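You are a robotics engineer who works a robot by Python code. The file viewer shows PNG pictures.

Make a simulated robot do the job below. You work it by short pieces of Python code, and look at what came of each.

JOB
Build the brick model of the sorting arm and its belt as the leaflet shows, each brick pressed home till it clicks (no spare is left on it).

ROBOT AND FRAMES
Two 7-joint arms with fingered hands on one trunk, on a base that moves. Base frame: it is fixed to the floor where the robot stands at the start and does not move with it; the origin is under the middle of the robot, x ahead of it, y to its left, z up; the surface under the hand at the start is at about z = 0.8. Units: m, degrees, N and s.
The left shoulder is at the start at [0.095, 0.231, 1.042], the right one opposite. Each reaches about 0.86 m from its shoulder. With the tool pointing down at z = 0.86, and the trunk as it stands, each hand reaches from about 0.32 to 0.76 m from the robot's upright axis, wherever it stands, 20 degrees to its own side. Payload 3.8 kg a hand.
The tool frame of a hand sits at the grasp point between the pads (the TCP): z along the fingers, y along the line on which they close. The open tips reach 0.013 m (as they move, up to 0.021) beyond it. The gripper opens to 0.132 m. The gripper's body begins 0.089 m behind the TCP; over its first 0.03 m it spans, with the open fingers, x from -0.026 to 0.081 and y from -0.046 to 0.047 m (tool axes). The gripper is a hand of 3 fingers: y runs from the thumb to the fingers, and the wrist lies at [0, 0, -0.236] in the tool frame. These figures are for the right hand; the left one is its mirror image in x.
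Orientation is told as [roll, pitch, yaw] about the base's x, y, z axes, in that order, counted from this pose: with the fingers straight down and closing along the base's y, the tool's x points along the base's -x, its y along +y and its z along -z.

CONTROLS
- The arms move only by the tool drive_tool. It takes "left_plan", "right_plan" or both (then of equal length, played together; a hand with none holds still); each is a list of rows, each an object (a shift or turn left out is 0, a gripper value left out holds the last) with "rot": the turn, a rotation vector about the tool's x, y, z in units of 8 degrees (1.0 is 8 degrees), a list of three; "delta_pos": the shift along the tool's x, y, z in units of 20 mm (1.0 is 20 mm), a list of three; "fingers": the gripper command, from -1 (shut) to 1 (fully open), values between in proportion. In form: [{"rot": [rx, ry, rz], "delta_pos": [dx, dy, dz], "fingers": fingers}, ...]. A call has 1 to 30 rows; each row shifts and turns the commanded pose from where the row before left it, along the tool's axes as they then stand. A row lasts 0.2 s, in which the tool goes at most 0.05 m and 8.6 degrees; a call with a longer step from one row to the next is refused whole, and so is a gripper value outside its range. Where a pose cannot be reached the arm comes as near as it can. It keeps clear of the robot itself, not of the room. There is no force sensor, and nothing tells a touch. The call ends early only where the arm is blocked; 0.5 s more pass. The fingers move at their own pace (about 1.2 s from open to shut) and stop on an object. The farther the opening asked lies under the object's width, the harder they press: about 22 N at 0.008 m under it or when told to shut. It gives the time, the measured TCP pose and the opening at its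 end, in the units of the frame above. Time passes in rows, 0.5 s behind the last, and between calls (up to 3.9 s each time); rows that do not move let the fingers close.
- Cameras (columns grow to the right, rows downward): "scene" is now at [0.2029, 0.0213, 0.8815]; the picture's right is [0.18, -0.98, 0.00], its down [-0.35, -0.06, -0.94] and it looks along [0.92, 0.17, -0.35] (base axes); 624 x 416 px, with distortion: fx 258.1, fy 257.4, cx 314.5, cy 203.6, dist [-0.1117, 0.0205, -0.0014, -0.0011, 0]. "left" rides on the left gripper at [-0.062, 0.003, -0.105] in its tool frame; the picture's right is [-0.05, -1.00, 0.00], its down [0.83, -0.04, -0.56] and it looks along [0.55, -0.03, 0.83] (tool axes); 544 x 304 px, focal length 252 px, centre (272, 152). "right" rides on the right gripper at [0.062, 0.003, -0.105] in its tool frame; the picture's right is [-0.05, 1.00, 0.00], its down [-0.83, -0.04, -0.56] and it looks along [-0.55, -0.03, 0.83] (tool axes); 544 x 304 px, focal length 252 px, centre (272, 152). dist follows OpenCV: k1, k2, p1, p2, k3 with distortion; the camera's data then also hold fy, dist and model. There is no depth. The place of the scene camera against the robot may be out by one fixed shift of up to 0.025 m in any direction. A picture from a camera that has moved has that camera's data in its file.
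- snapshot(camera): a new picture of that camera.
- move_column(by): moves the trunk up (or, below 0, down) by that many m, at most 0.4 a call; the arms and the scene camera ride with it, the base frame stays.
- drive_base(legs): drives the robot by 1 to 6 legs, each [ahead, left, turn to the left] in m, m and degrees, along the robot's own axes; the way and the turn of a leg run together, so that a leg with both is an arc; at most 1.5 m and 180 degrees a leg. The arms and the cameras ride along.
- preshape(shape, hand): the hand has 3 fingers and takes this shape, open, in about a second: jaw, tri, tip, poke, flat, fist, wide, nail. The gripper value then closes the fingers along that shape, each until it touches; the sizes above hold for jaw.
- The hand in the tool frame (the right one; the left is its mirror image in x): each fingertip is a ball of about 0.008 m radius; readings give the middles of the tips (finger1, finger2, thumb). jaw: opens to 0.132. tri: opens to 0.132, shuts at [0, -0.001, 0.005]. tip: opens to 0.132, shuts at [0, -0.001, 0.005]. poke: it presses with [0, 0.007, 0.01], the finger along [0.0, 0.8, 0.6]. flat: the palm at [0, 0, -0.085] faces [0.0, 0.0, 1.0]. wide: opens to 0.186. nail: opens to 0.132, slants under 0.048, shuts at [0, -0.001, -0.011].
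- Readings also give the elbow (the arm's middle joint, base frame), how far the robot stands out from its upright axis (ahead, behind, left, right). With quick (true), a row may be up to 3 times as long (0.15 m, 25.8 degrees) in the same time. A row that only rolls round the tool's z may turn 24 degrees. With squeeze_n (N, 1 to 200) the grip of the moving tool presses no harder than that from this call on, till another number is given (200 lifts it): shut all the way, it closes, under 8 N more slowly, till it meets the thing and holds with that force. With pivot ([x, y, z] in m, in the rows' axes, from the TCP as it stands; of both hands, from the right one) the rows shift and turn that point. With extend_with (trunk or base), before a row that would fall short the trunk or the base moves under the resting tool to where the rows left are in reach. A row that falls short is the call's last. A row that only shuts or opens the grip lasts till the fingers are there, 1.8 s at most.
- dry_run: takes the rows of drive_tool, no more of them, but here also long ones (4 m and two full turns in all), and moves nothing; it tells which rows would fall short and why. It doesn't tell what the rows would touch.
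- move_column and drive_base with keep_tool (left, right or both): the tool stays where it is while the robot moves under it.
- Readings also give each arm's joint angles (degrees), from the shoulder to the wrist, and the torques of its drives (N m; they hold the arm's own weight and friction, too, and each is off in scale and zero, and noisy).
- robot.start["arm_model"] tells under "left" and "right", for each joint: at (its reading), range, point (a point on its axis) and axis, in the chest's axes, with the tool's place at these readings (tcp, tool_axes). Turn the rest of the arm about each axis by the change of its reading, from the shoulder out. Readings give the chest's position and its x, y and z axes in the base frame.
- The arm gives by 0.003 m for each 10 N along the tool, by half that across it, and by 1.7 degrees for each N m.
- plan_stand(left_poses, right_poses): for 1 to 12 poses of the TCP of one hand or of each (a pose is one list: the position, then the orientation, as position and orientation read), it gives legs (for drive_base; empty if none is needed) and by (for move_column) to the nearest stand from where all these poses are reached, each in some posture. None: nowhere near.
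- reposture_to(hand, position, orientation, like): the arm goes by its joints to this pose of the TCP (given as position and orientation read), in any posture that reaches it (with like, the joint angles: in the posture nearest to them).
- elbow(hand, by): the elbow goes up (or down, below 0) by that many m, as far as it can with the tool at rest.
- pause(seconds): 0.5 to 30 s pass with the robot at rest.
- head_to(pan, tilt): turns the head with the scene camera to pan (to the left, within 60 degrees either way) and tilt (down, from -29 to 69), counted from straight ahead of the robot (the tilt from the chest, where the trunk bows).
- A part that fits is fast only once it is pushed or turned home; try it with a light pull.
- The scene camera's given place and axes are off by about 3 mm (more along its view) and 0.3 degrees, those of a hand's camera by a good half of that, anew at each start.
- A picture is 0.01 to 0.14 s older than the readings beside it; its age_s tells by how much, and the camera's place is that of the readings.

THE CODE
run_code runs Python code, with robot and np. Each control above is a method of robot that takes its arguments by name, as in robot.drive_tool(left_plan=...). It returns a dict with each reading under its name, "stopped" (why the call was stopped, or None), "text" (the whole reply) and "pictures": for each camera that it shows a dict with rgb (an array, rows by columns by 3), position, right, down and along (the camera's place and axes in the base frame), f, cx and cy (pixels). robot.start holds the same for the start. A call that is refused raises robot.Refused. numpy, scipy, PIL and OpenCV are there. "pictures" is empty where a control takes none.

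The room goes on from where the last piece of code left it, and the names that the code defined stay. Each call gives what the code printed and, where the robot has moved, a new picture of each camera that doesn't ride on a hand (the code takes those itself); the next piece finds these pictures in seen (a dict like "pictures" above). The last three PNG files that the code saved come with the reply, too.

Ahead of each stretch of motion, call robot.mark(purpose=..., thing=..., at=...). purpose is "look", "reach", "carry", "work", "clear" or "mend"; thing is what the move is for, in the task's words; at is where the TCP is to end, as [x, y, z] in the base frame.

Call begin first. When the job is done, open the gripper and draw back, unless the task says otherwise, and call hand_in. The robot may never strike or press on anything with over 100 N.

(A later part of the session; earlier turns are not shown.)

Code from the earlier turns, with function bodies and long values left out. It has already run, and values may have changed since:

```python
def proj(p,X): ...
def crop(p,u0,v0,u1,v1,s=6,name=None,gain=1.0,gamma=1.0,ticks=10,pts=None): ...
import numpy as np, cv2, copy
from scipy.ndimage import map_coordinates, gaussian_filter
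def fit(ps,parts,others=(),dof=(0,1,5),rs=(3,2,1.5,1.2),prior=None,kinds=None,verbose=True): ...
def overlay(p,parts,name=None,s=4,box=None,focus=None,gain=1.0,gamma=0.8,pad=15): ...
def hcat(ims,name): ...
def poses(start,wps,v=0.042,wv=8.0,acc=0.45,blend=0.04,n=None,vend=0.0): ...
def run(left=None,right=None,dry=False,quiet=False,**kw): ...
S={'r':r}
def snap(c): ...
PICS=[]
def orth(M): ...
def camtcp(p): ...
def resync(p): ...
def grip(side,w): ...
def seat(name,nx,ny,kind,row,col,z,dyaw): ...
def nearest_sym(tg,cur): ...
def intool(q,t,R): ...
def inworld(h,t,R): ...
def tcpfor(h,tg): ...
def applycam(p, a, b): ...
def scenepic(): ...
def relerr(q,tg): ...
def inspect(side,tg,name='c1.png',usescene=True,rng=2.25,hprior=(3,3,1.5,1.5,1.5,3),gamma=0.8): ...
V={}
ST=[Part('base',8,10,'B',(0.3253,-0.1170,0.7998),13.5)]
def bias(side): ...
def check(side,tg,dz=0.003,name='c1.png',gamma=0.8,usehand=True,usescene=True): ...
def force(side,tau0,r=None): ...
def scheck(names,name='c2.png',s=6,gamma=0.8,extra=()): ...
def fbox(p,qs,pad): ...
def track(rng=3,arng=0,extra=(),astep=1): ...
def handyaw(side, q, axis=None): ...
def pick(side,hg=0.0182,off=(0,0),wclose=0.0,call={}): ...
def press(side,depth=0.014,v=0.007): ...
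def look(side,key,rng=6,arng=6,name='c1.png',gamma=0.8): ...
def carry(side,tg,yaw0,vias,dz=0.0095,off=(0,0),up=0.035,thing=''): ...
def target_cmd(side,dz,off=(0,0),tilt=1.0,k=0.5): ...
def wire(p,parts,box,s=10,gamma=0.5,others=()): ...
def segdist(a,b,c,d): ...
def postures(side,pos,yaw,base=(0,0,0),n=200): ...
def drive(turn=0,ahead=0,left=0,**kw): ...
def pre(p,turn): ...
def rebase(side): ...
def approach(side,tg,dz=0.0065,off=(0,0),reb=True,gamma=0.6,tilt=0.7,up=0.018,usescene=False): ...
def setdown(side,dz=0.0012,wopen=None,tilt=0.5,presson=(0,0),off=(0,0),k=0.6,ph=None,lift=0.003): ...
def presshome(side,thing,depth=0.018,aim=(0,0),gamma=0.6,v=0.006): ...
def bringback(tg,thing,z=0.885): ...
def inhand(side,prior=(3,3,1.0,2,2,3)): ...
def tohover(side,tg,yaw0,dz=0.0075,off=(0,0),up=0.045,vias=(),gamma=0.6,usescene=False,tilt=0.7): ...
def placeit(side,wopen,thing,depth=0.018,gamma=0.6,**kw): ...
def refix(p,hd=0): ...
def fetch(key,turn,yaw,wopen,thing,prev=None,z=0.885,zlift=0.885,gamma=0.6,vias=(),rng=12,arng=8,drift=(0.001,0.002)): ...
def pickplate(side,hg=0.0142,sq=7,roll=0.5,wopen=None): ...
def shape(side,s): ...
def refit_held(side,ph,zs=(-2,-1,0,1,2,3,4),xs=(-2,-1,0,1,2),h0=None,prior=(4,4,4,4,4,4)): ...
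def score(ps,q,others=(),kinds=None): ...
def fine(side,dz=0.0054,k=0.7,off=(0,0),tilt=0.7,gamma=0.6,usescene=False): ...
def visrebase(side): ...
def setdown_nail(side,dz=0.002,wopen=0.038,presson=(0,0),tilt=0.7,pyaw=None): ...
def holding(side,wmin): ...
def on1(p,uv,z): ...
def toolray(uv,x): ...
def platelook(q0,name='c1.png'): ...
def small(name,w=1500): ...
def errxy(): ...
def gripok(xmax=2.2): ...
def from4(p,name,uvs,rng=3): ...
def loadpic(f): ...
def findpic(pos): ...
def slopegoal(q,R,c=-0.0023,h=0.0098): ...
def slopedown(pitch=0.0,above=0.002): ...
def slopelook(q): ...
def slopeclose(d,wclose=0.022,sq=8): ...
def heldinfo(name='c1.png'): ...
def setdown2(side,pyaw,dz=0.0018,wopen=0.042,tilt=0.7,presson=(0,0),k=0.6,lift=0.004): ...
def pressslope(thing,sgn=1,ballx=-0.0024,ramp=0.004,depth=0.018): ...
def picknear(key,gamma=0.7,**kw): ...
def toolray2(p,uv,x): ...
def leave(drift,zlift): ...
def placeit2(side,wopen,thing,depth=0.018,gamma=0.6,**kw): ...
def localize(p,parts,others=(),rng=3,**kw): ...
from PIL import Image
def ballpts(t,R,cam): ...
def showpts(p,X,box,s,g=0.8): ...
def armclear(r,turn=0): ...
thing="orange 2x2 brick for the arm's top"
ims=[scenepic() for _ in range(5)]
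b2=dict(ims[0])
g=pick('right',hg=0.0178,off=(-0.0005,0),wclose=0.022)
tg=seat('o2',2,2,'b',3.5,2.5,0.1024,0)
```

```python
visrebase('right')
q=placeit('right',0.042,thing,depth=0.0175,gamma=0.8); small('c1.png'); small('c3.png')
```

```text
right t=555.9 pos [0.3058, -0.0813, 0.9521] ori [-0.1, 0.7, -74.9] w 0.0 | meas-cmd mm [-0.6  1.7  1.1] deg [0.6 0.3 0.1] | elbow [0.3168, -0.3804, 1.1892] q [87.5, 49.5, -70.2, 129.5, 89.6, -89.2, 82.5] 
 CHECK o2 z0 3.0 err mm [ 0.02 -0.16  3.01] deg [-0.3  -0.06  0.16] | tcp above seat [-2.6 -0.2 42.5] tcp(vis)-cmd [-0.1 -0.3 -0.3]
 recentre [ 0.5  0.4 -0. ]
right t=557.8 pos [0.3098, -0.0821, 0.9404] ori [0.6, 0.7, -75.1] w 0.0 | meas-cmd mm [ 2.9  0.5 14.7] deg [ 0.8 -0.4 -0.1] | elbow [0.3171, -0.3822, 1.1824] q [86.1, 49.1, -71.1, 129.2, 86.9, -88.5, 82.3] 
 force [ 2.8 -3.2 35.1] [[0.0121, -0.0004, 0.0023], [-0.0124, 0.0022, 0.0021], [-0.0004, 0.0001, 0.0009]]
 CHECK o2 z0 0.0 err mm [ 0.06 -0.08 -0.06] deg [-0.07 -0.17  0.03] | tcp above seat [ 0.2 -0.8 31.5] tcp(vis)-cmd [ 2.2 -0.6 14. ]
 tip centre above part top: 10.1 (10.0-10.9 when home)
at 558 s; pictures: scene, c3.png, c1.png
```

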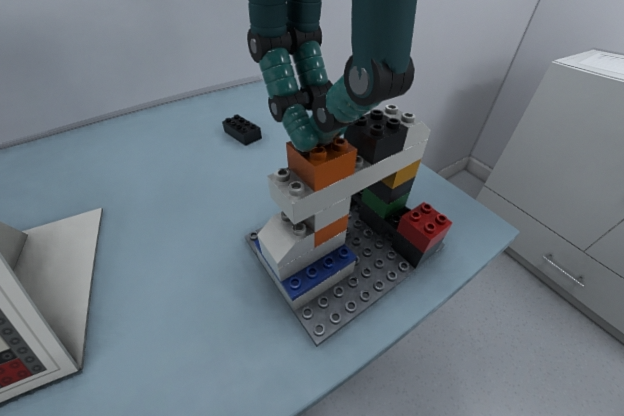

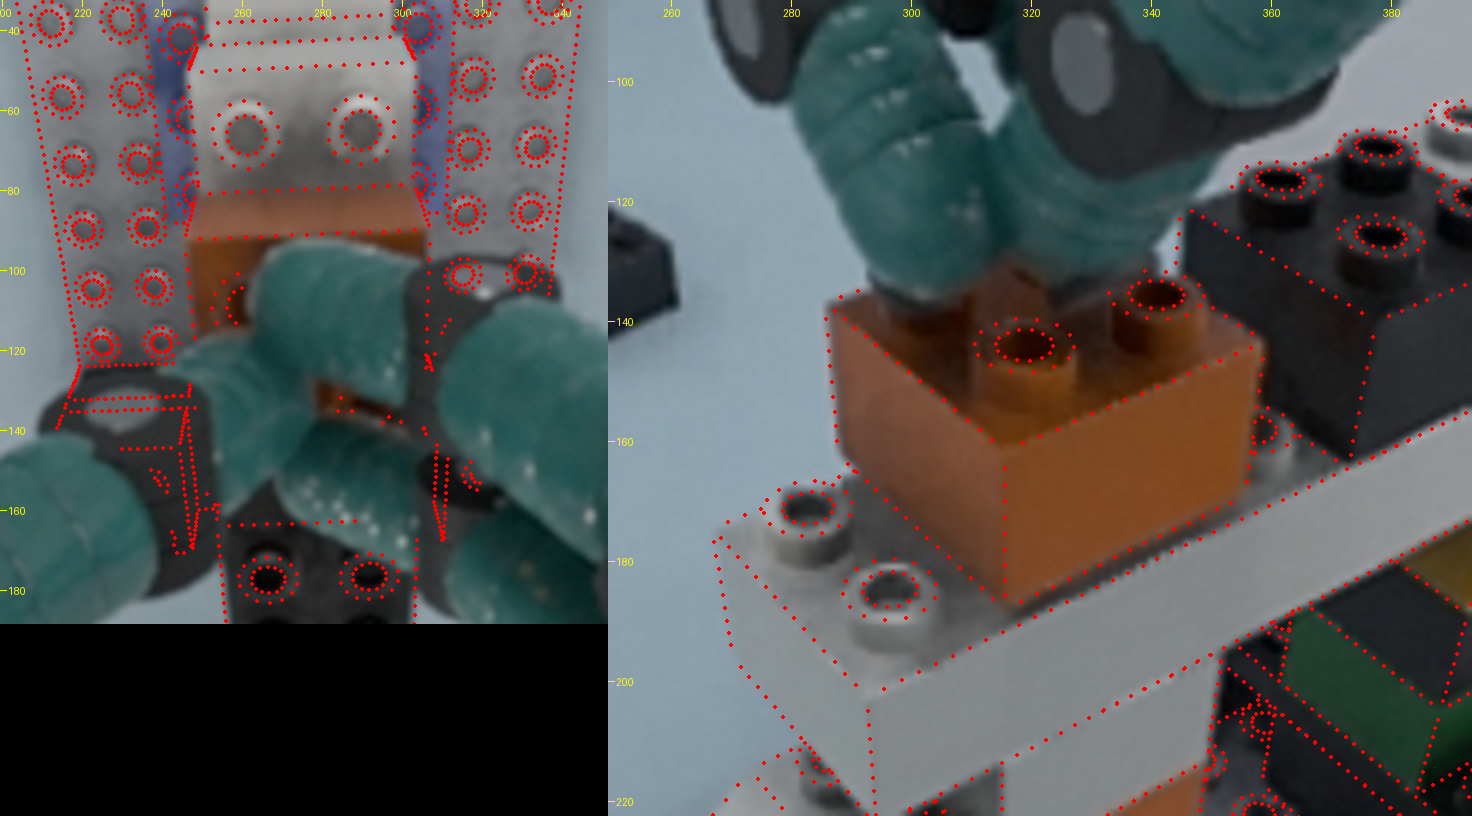

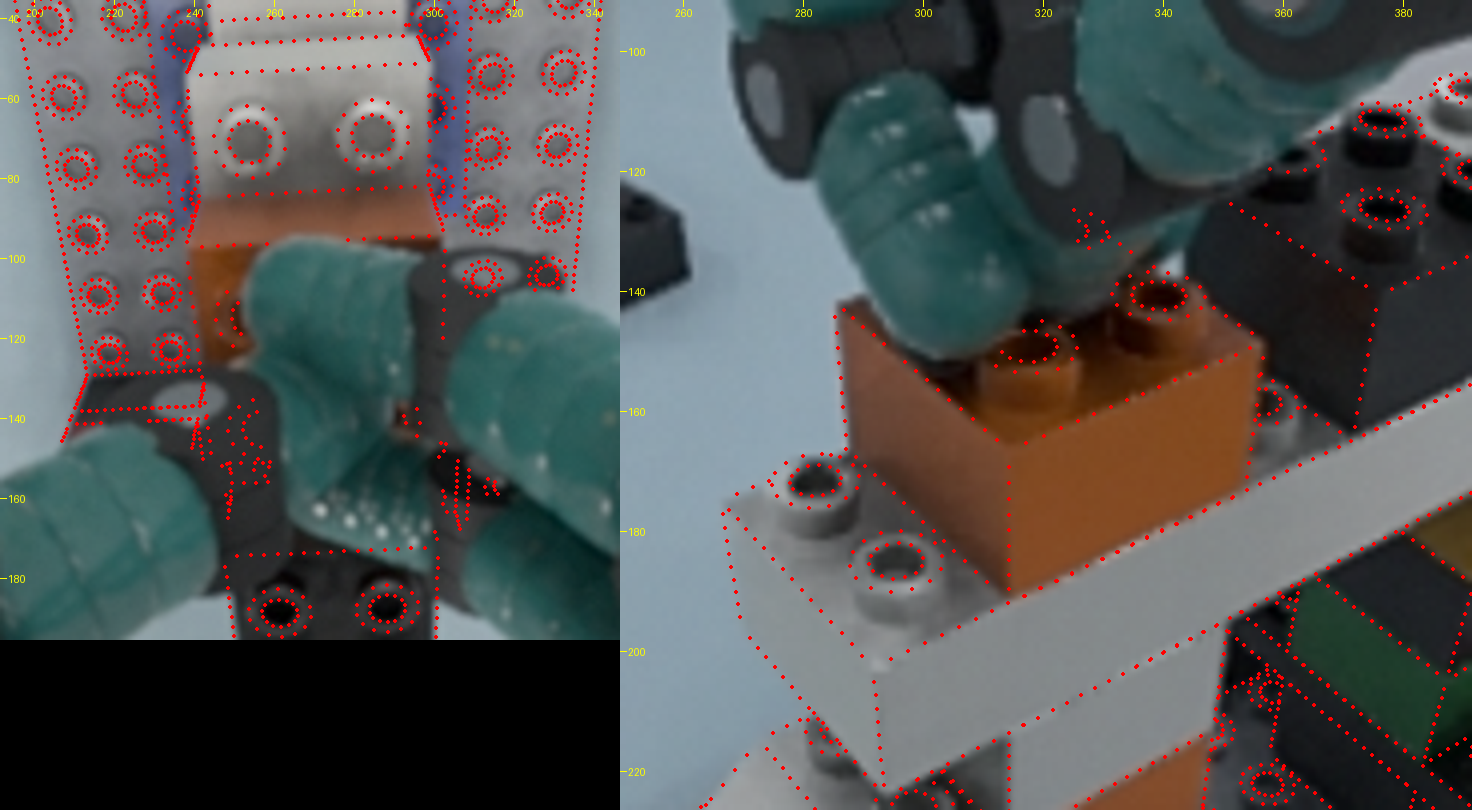

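```python
ST.append(V['tg']); end=[0.43,-0.10,1.04]
robot.mark(purpose="clear", thing="the finished brick model", at=end)
a_,via=leave((0.0025,0.0005),0.985)
run(right=a_+poses(a_[-1],[via,(end,None,0.132)],v=0.03,blend=0.03,acc=0.7))
track()
ims=[scenepic() for _ in range(5)]
b=scheck([o.name for o in ST[1:] if o.name in ('o2','k5','s1')],gamma=0.8,s=5)
ph=snap('right'); a=localize(ph,ST,[],rng=3)
for o in ST[1:]:
    oth=[x for x in ST if x is not o]
    try:
        q=fit([b,a],[o],oth,dof=(2,),rs=(2,1.5,1.2),verbose=False)[0]; print(o.name,'dz %.2f'%((q.t[2]-o.t[2])*1e3))
    except Exception as e: print(o.name,'not seen',e)
b2=dict(b); b2['rgb']=np.mean([np.asarray(i['rgb'],float) for i in ims],0).round().astype(np.uint8)
crop(b2,235,90,465,355,5,'c1.png',1.2,0.8,0); Image.fromarray(ph['rgb']).resize((1632,912),Image.LANCZOS).save('c3.png')
print(S['r']['right_width'],S['r']['left_width'])
```

```text
right t=560.9 pos [0.4299, -0.1002, 1.0383] ori [-0.1, 0.7, -74.9] w 0.1318 | meas-cmd mm [-0.1 -0.2 -1.7] deg [0.6 0.3 0.1] | elbow [0.3199, -0.3742, 1.2306] q [94.6, 50.3, -64.1, 103.2, 98.0, -97.2, 58.3] 
 plate now base t=[ 0.3166 -0.1132  0.7998] yaw=14.47 tilt=[0. 0.] moved [-0.1  0.3  0. ] 0.01
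 loc scene shift mm [-0.06 -0.21 -0.28] deg [-0.12  0.24 -0.09]
 SEAT s1 dz 0.17 mm | with tilt dz 0.42 [-0.53 -0.64]
 SEAT k5 dz 0.09 mm | with tilt dz 0.15 [ 0.03 -0.55]
 SEAT o2 dz -0.07 mm | with tilt dz -0.02 [ 0.16 -0.39]
 loc right shift mm [ 0.06  0.52 -0.17] deg [-0.05  0.09  0.16]
wA dz -0.27
wB dz 0.60
k1 dz 0.05
k2 dz 0.21
k3 dz 4.86
kp dz 0.04
bp dz -0.37
red dz -0.30
blue dz -0.13
green dz 0.57
wC dz 0.61
k4 dz 0.41
s2 dz 0.05
o1 dz 0.26
w22 dz 0.56
yellow dz 0.21
w28 dz 0.02
s1 dz 0.17
k5 dz 0.10
o2 dz -0.10
0.1318 0.1319
at 561 s; pictures: scene, c2.png, c1.png, c3.png
```

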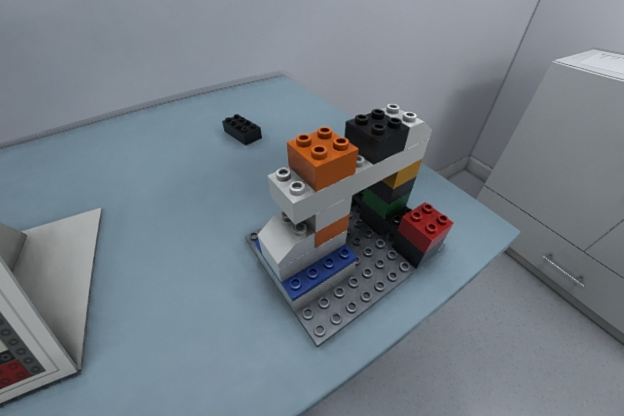

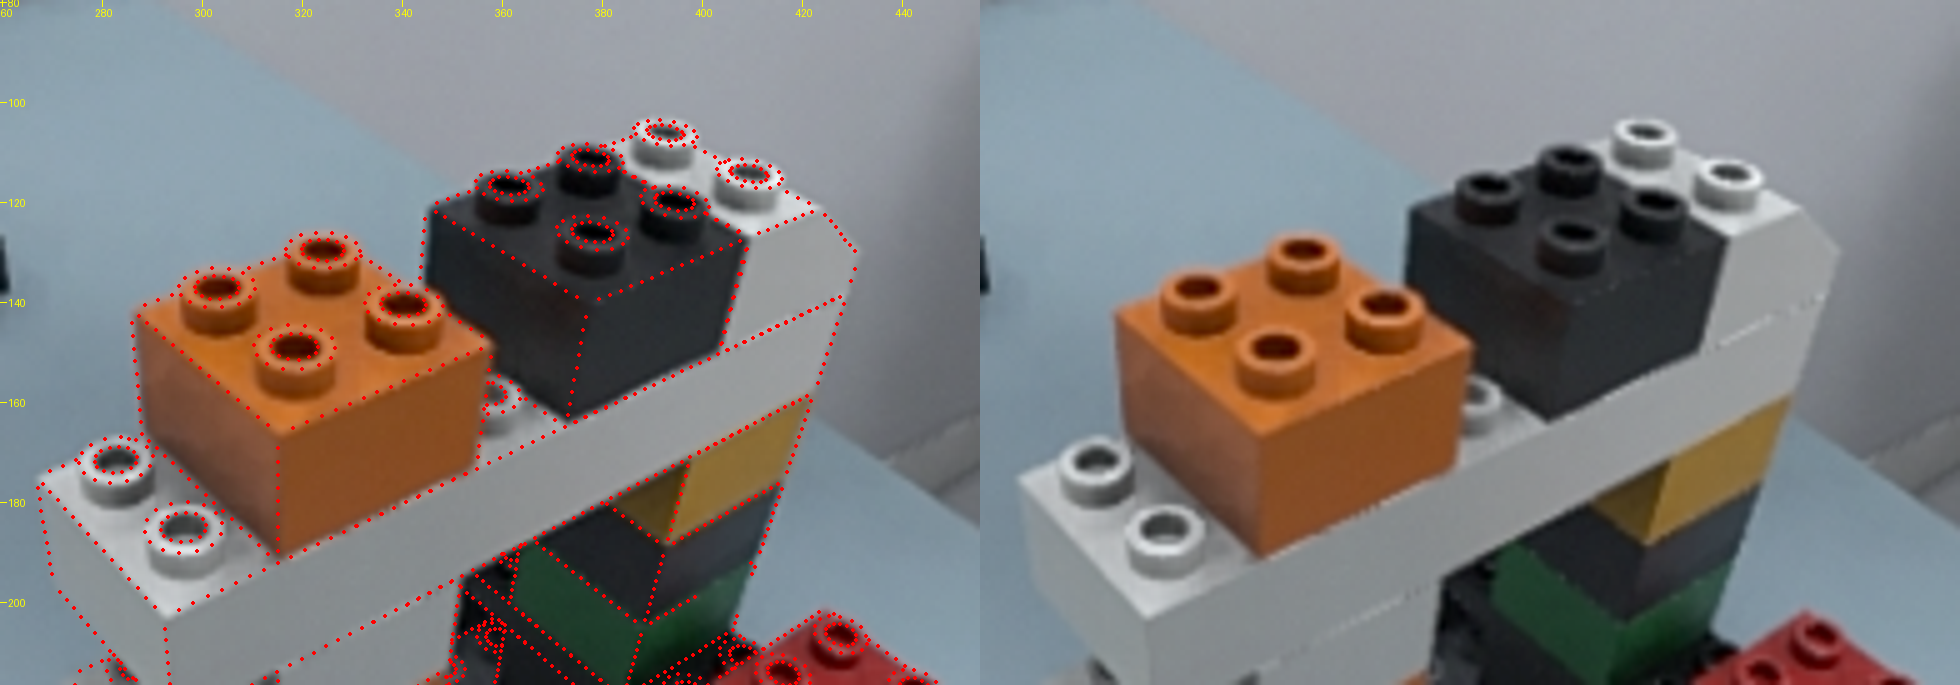

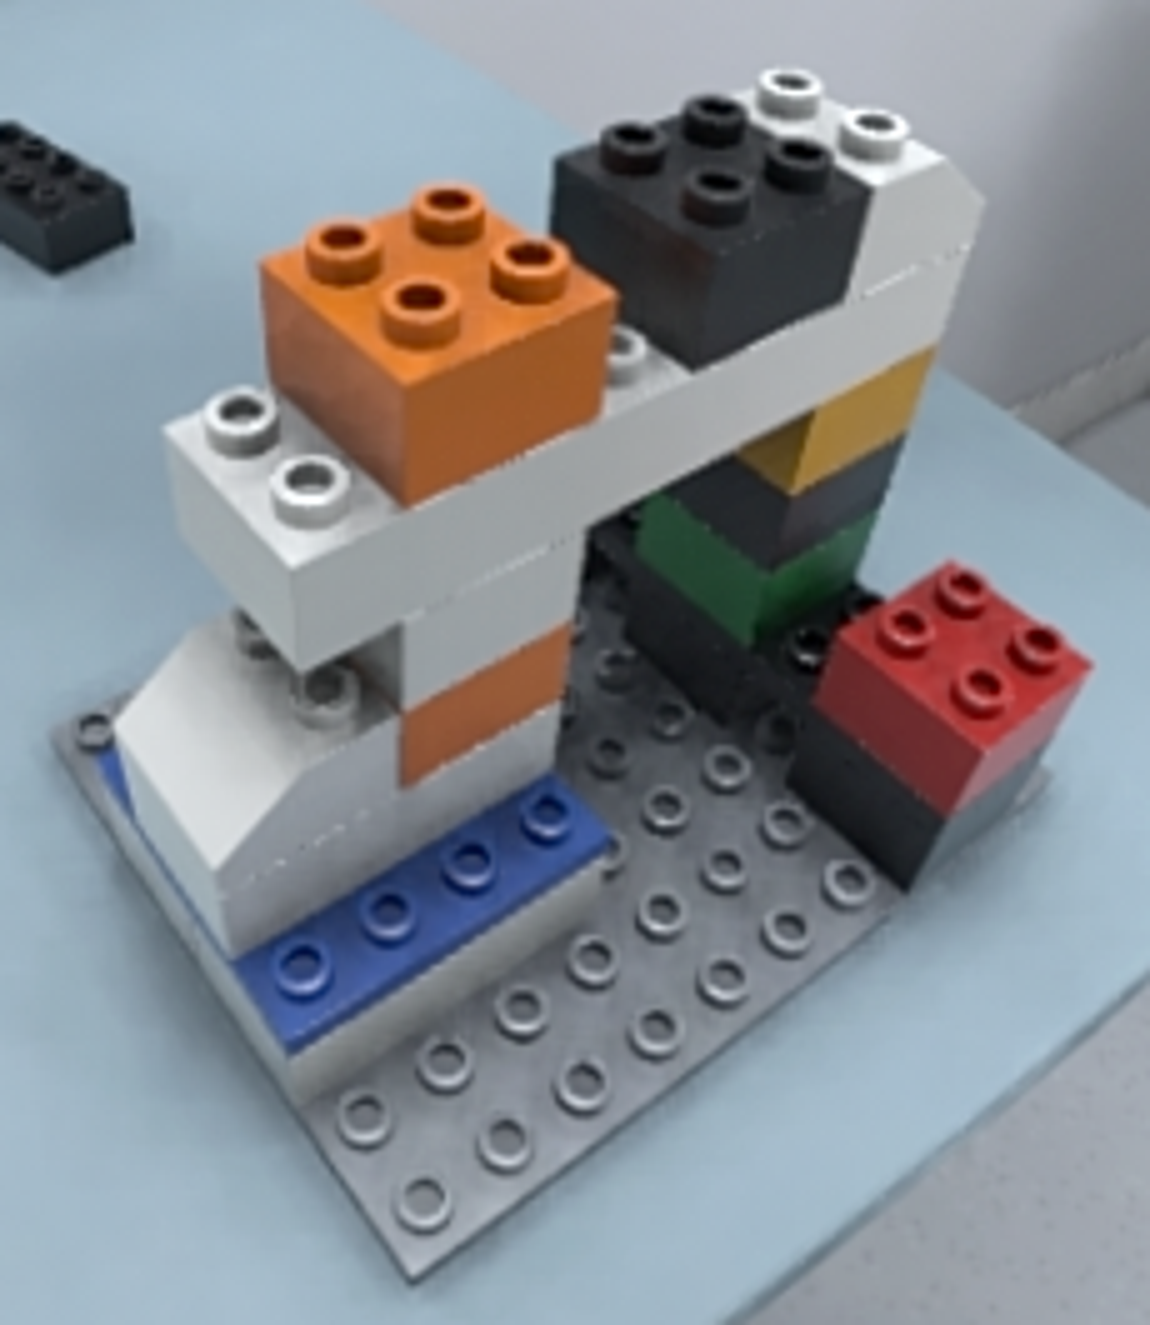

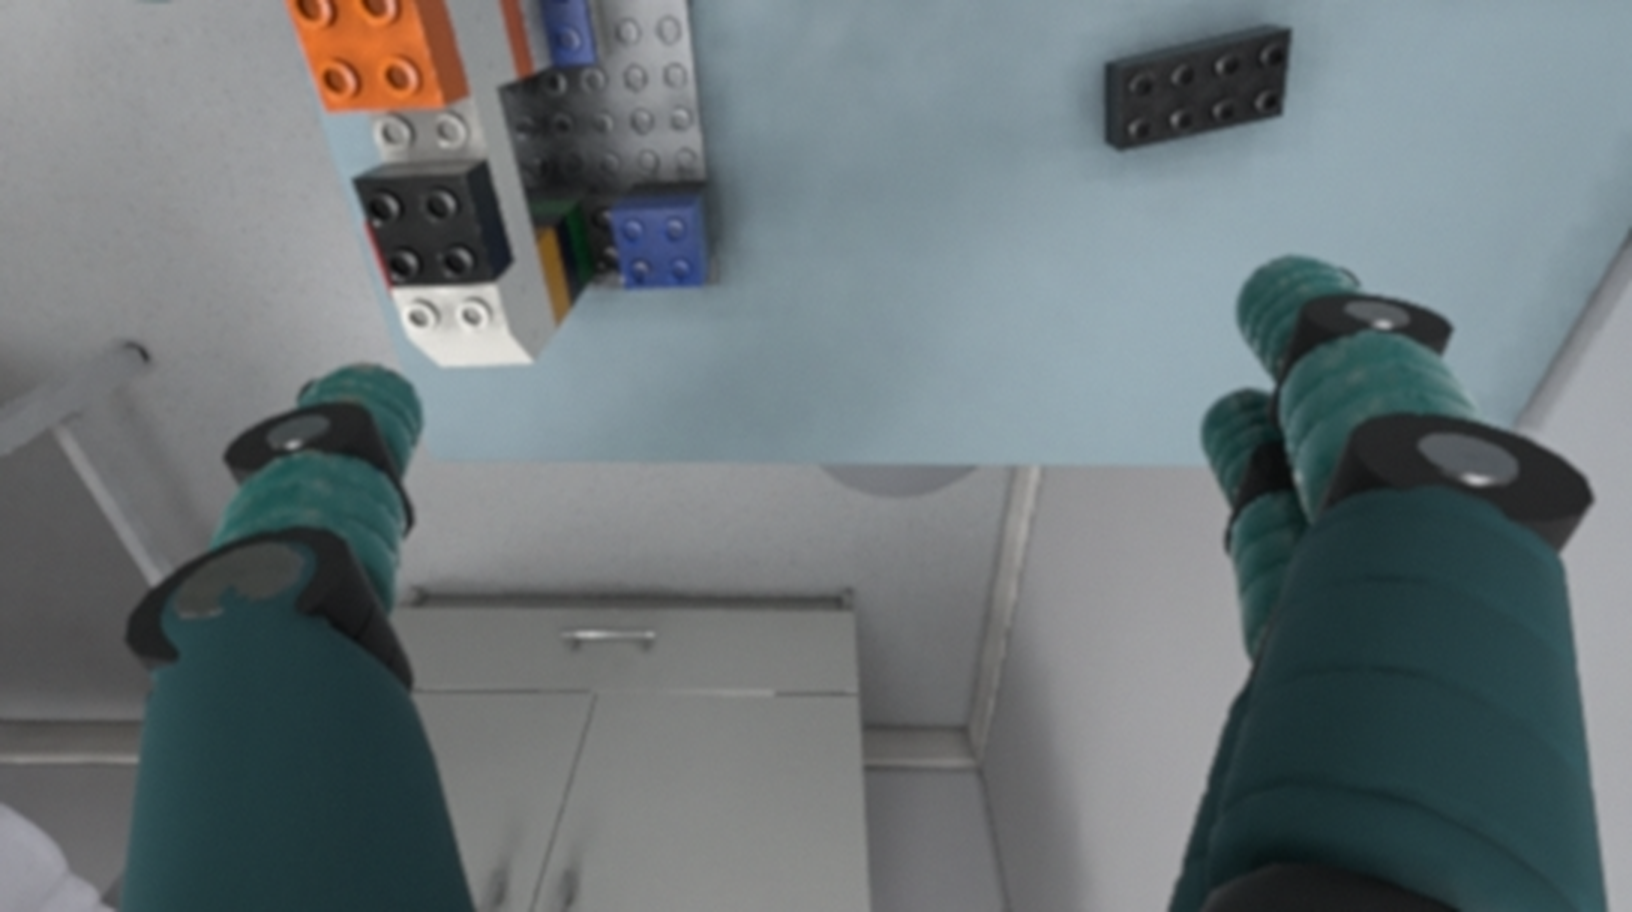

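```python
D={o.name:o for o in ST}; B=ST[0].R
def seam(p,o,w0,w1,side=-1,n=8):
    g=np.asarray(p['rgb'],float).mean(2); out=[]
    for ws in np.array_split(np.linspace(w0,w1,80),n):
        zs=np.linspace(-0.004,0.004,33); X=np.array([[o.t+B@np.array([side*0.0159,w,z]) for z in zs] for w in ws]).reshape(-1,3)
        uv=proj(p,X); I=map_coordinates(g,[uv[:,1],uv[:,0]],order=1).reshape(len(ws),-1).mean(0); bg=np.r_[I[:7],I[-7:]].mean()
        out.append(round(float(((I[7:-7]-bg)/bg).sum()*0.25),2))
    return out
print('s1 now ',seam(b2,D['s1'],0.014,-0.014))
print('w28/w22',seam(b2,D['w28'],0.046,0.018))
print('s2     ',seam(b2,D['s2'],0.014,-0.014))
sc=[p for p in PICS if p['cam']=='scene']; print(len(sc),[k for k in sc[-1] if k!='rgb'][:20])
hs=[snap('right') for _ in range(5)]; a2=dict(a); a2['rgb']=np.mean([np.asarray(i['rgb'],float) for i in hs],0).round().astype(np.uint8)
hcat([crop(b2,395,120,440,165,14,None,1.2,1.0,0),crop(a2,145,70,205,130,11,None,1.2,1.0,0),crop(a2,195,45,255,105,11,None,1.5,0.6,0)],'c2.png'); small('c2.png',1900)
```

```text
s1 now  [-0.01, 0.21, 0.25, 0.23, 0.08, 0.03, -0.05, -0.01]
w28/w22 [0.07, -0.08, 0.07, 0.16, 0.22, 0.24, 0.06, -0.06]
s2      [0.11, 0.09, 0.23, -0.01, 0.27, 0.17, 0.15, 0.06]
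186 ['position', 'right', 'down', 'along', 'f', 'cx', 'cy', 'fy', 'dist', 'model', 'age_s', 'cam', 'read']
at 561 s; pictures: c2.png
```

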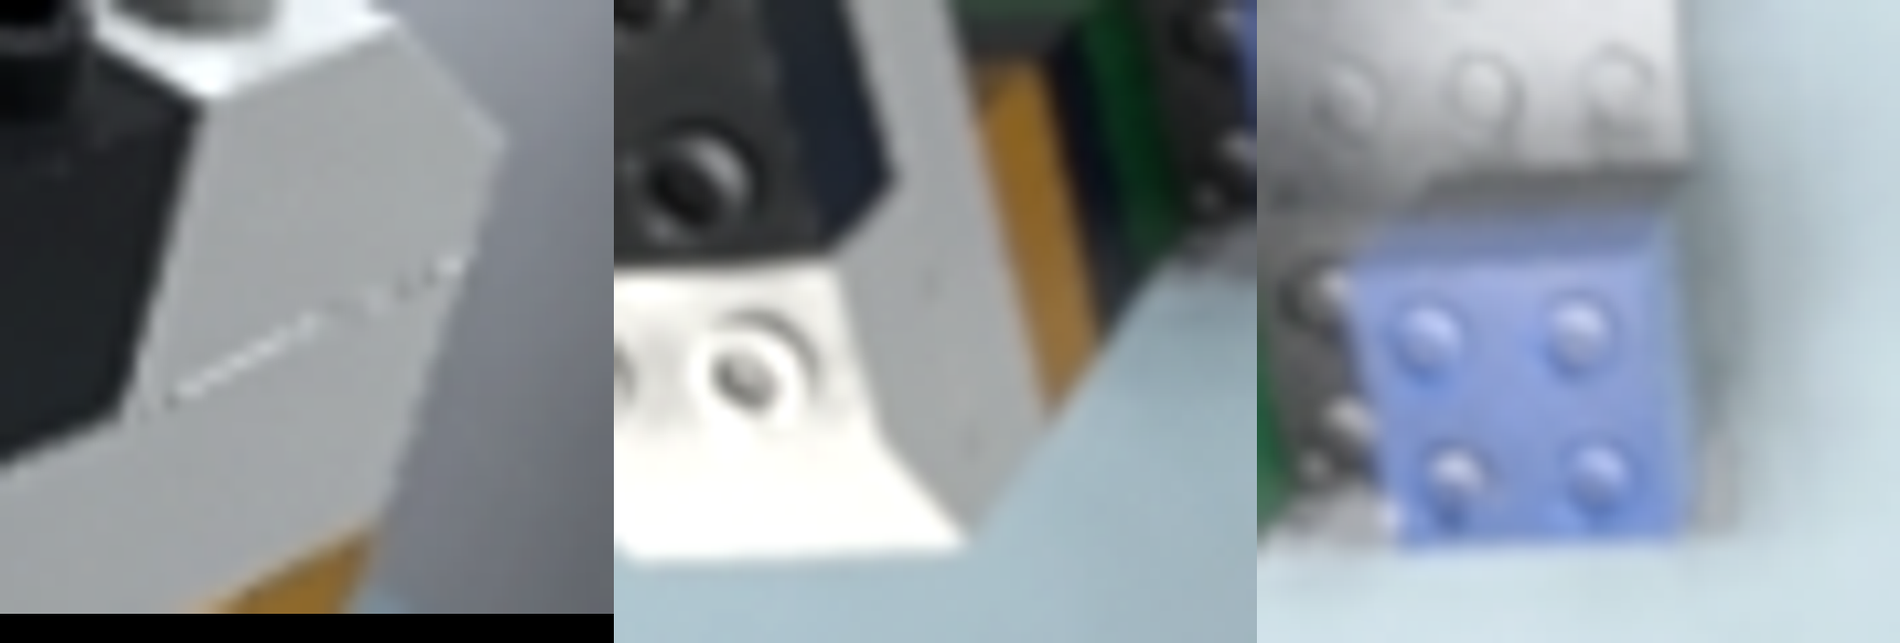

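Request:
hand_in()

```text
Handed in.
```

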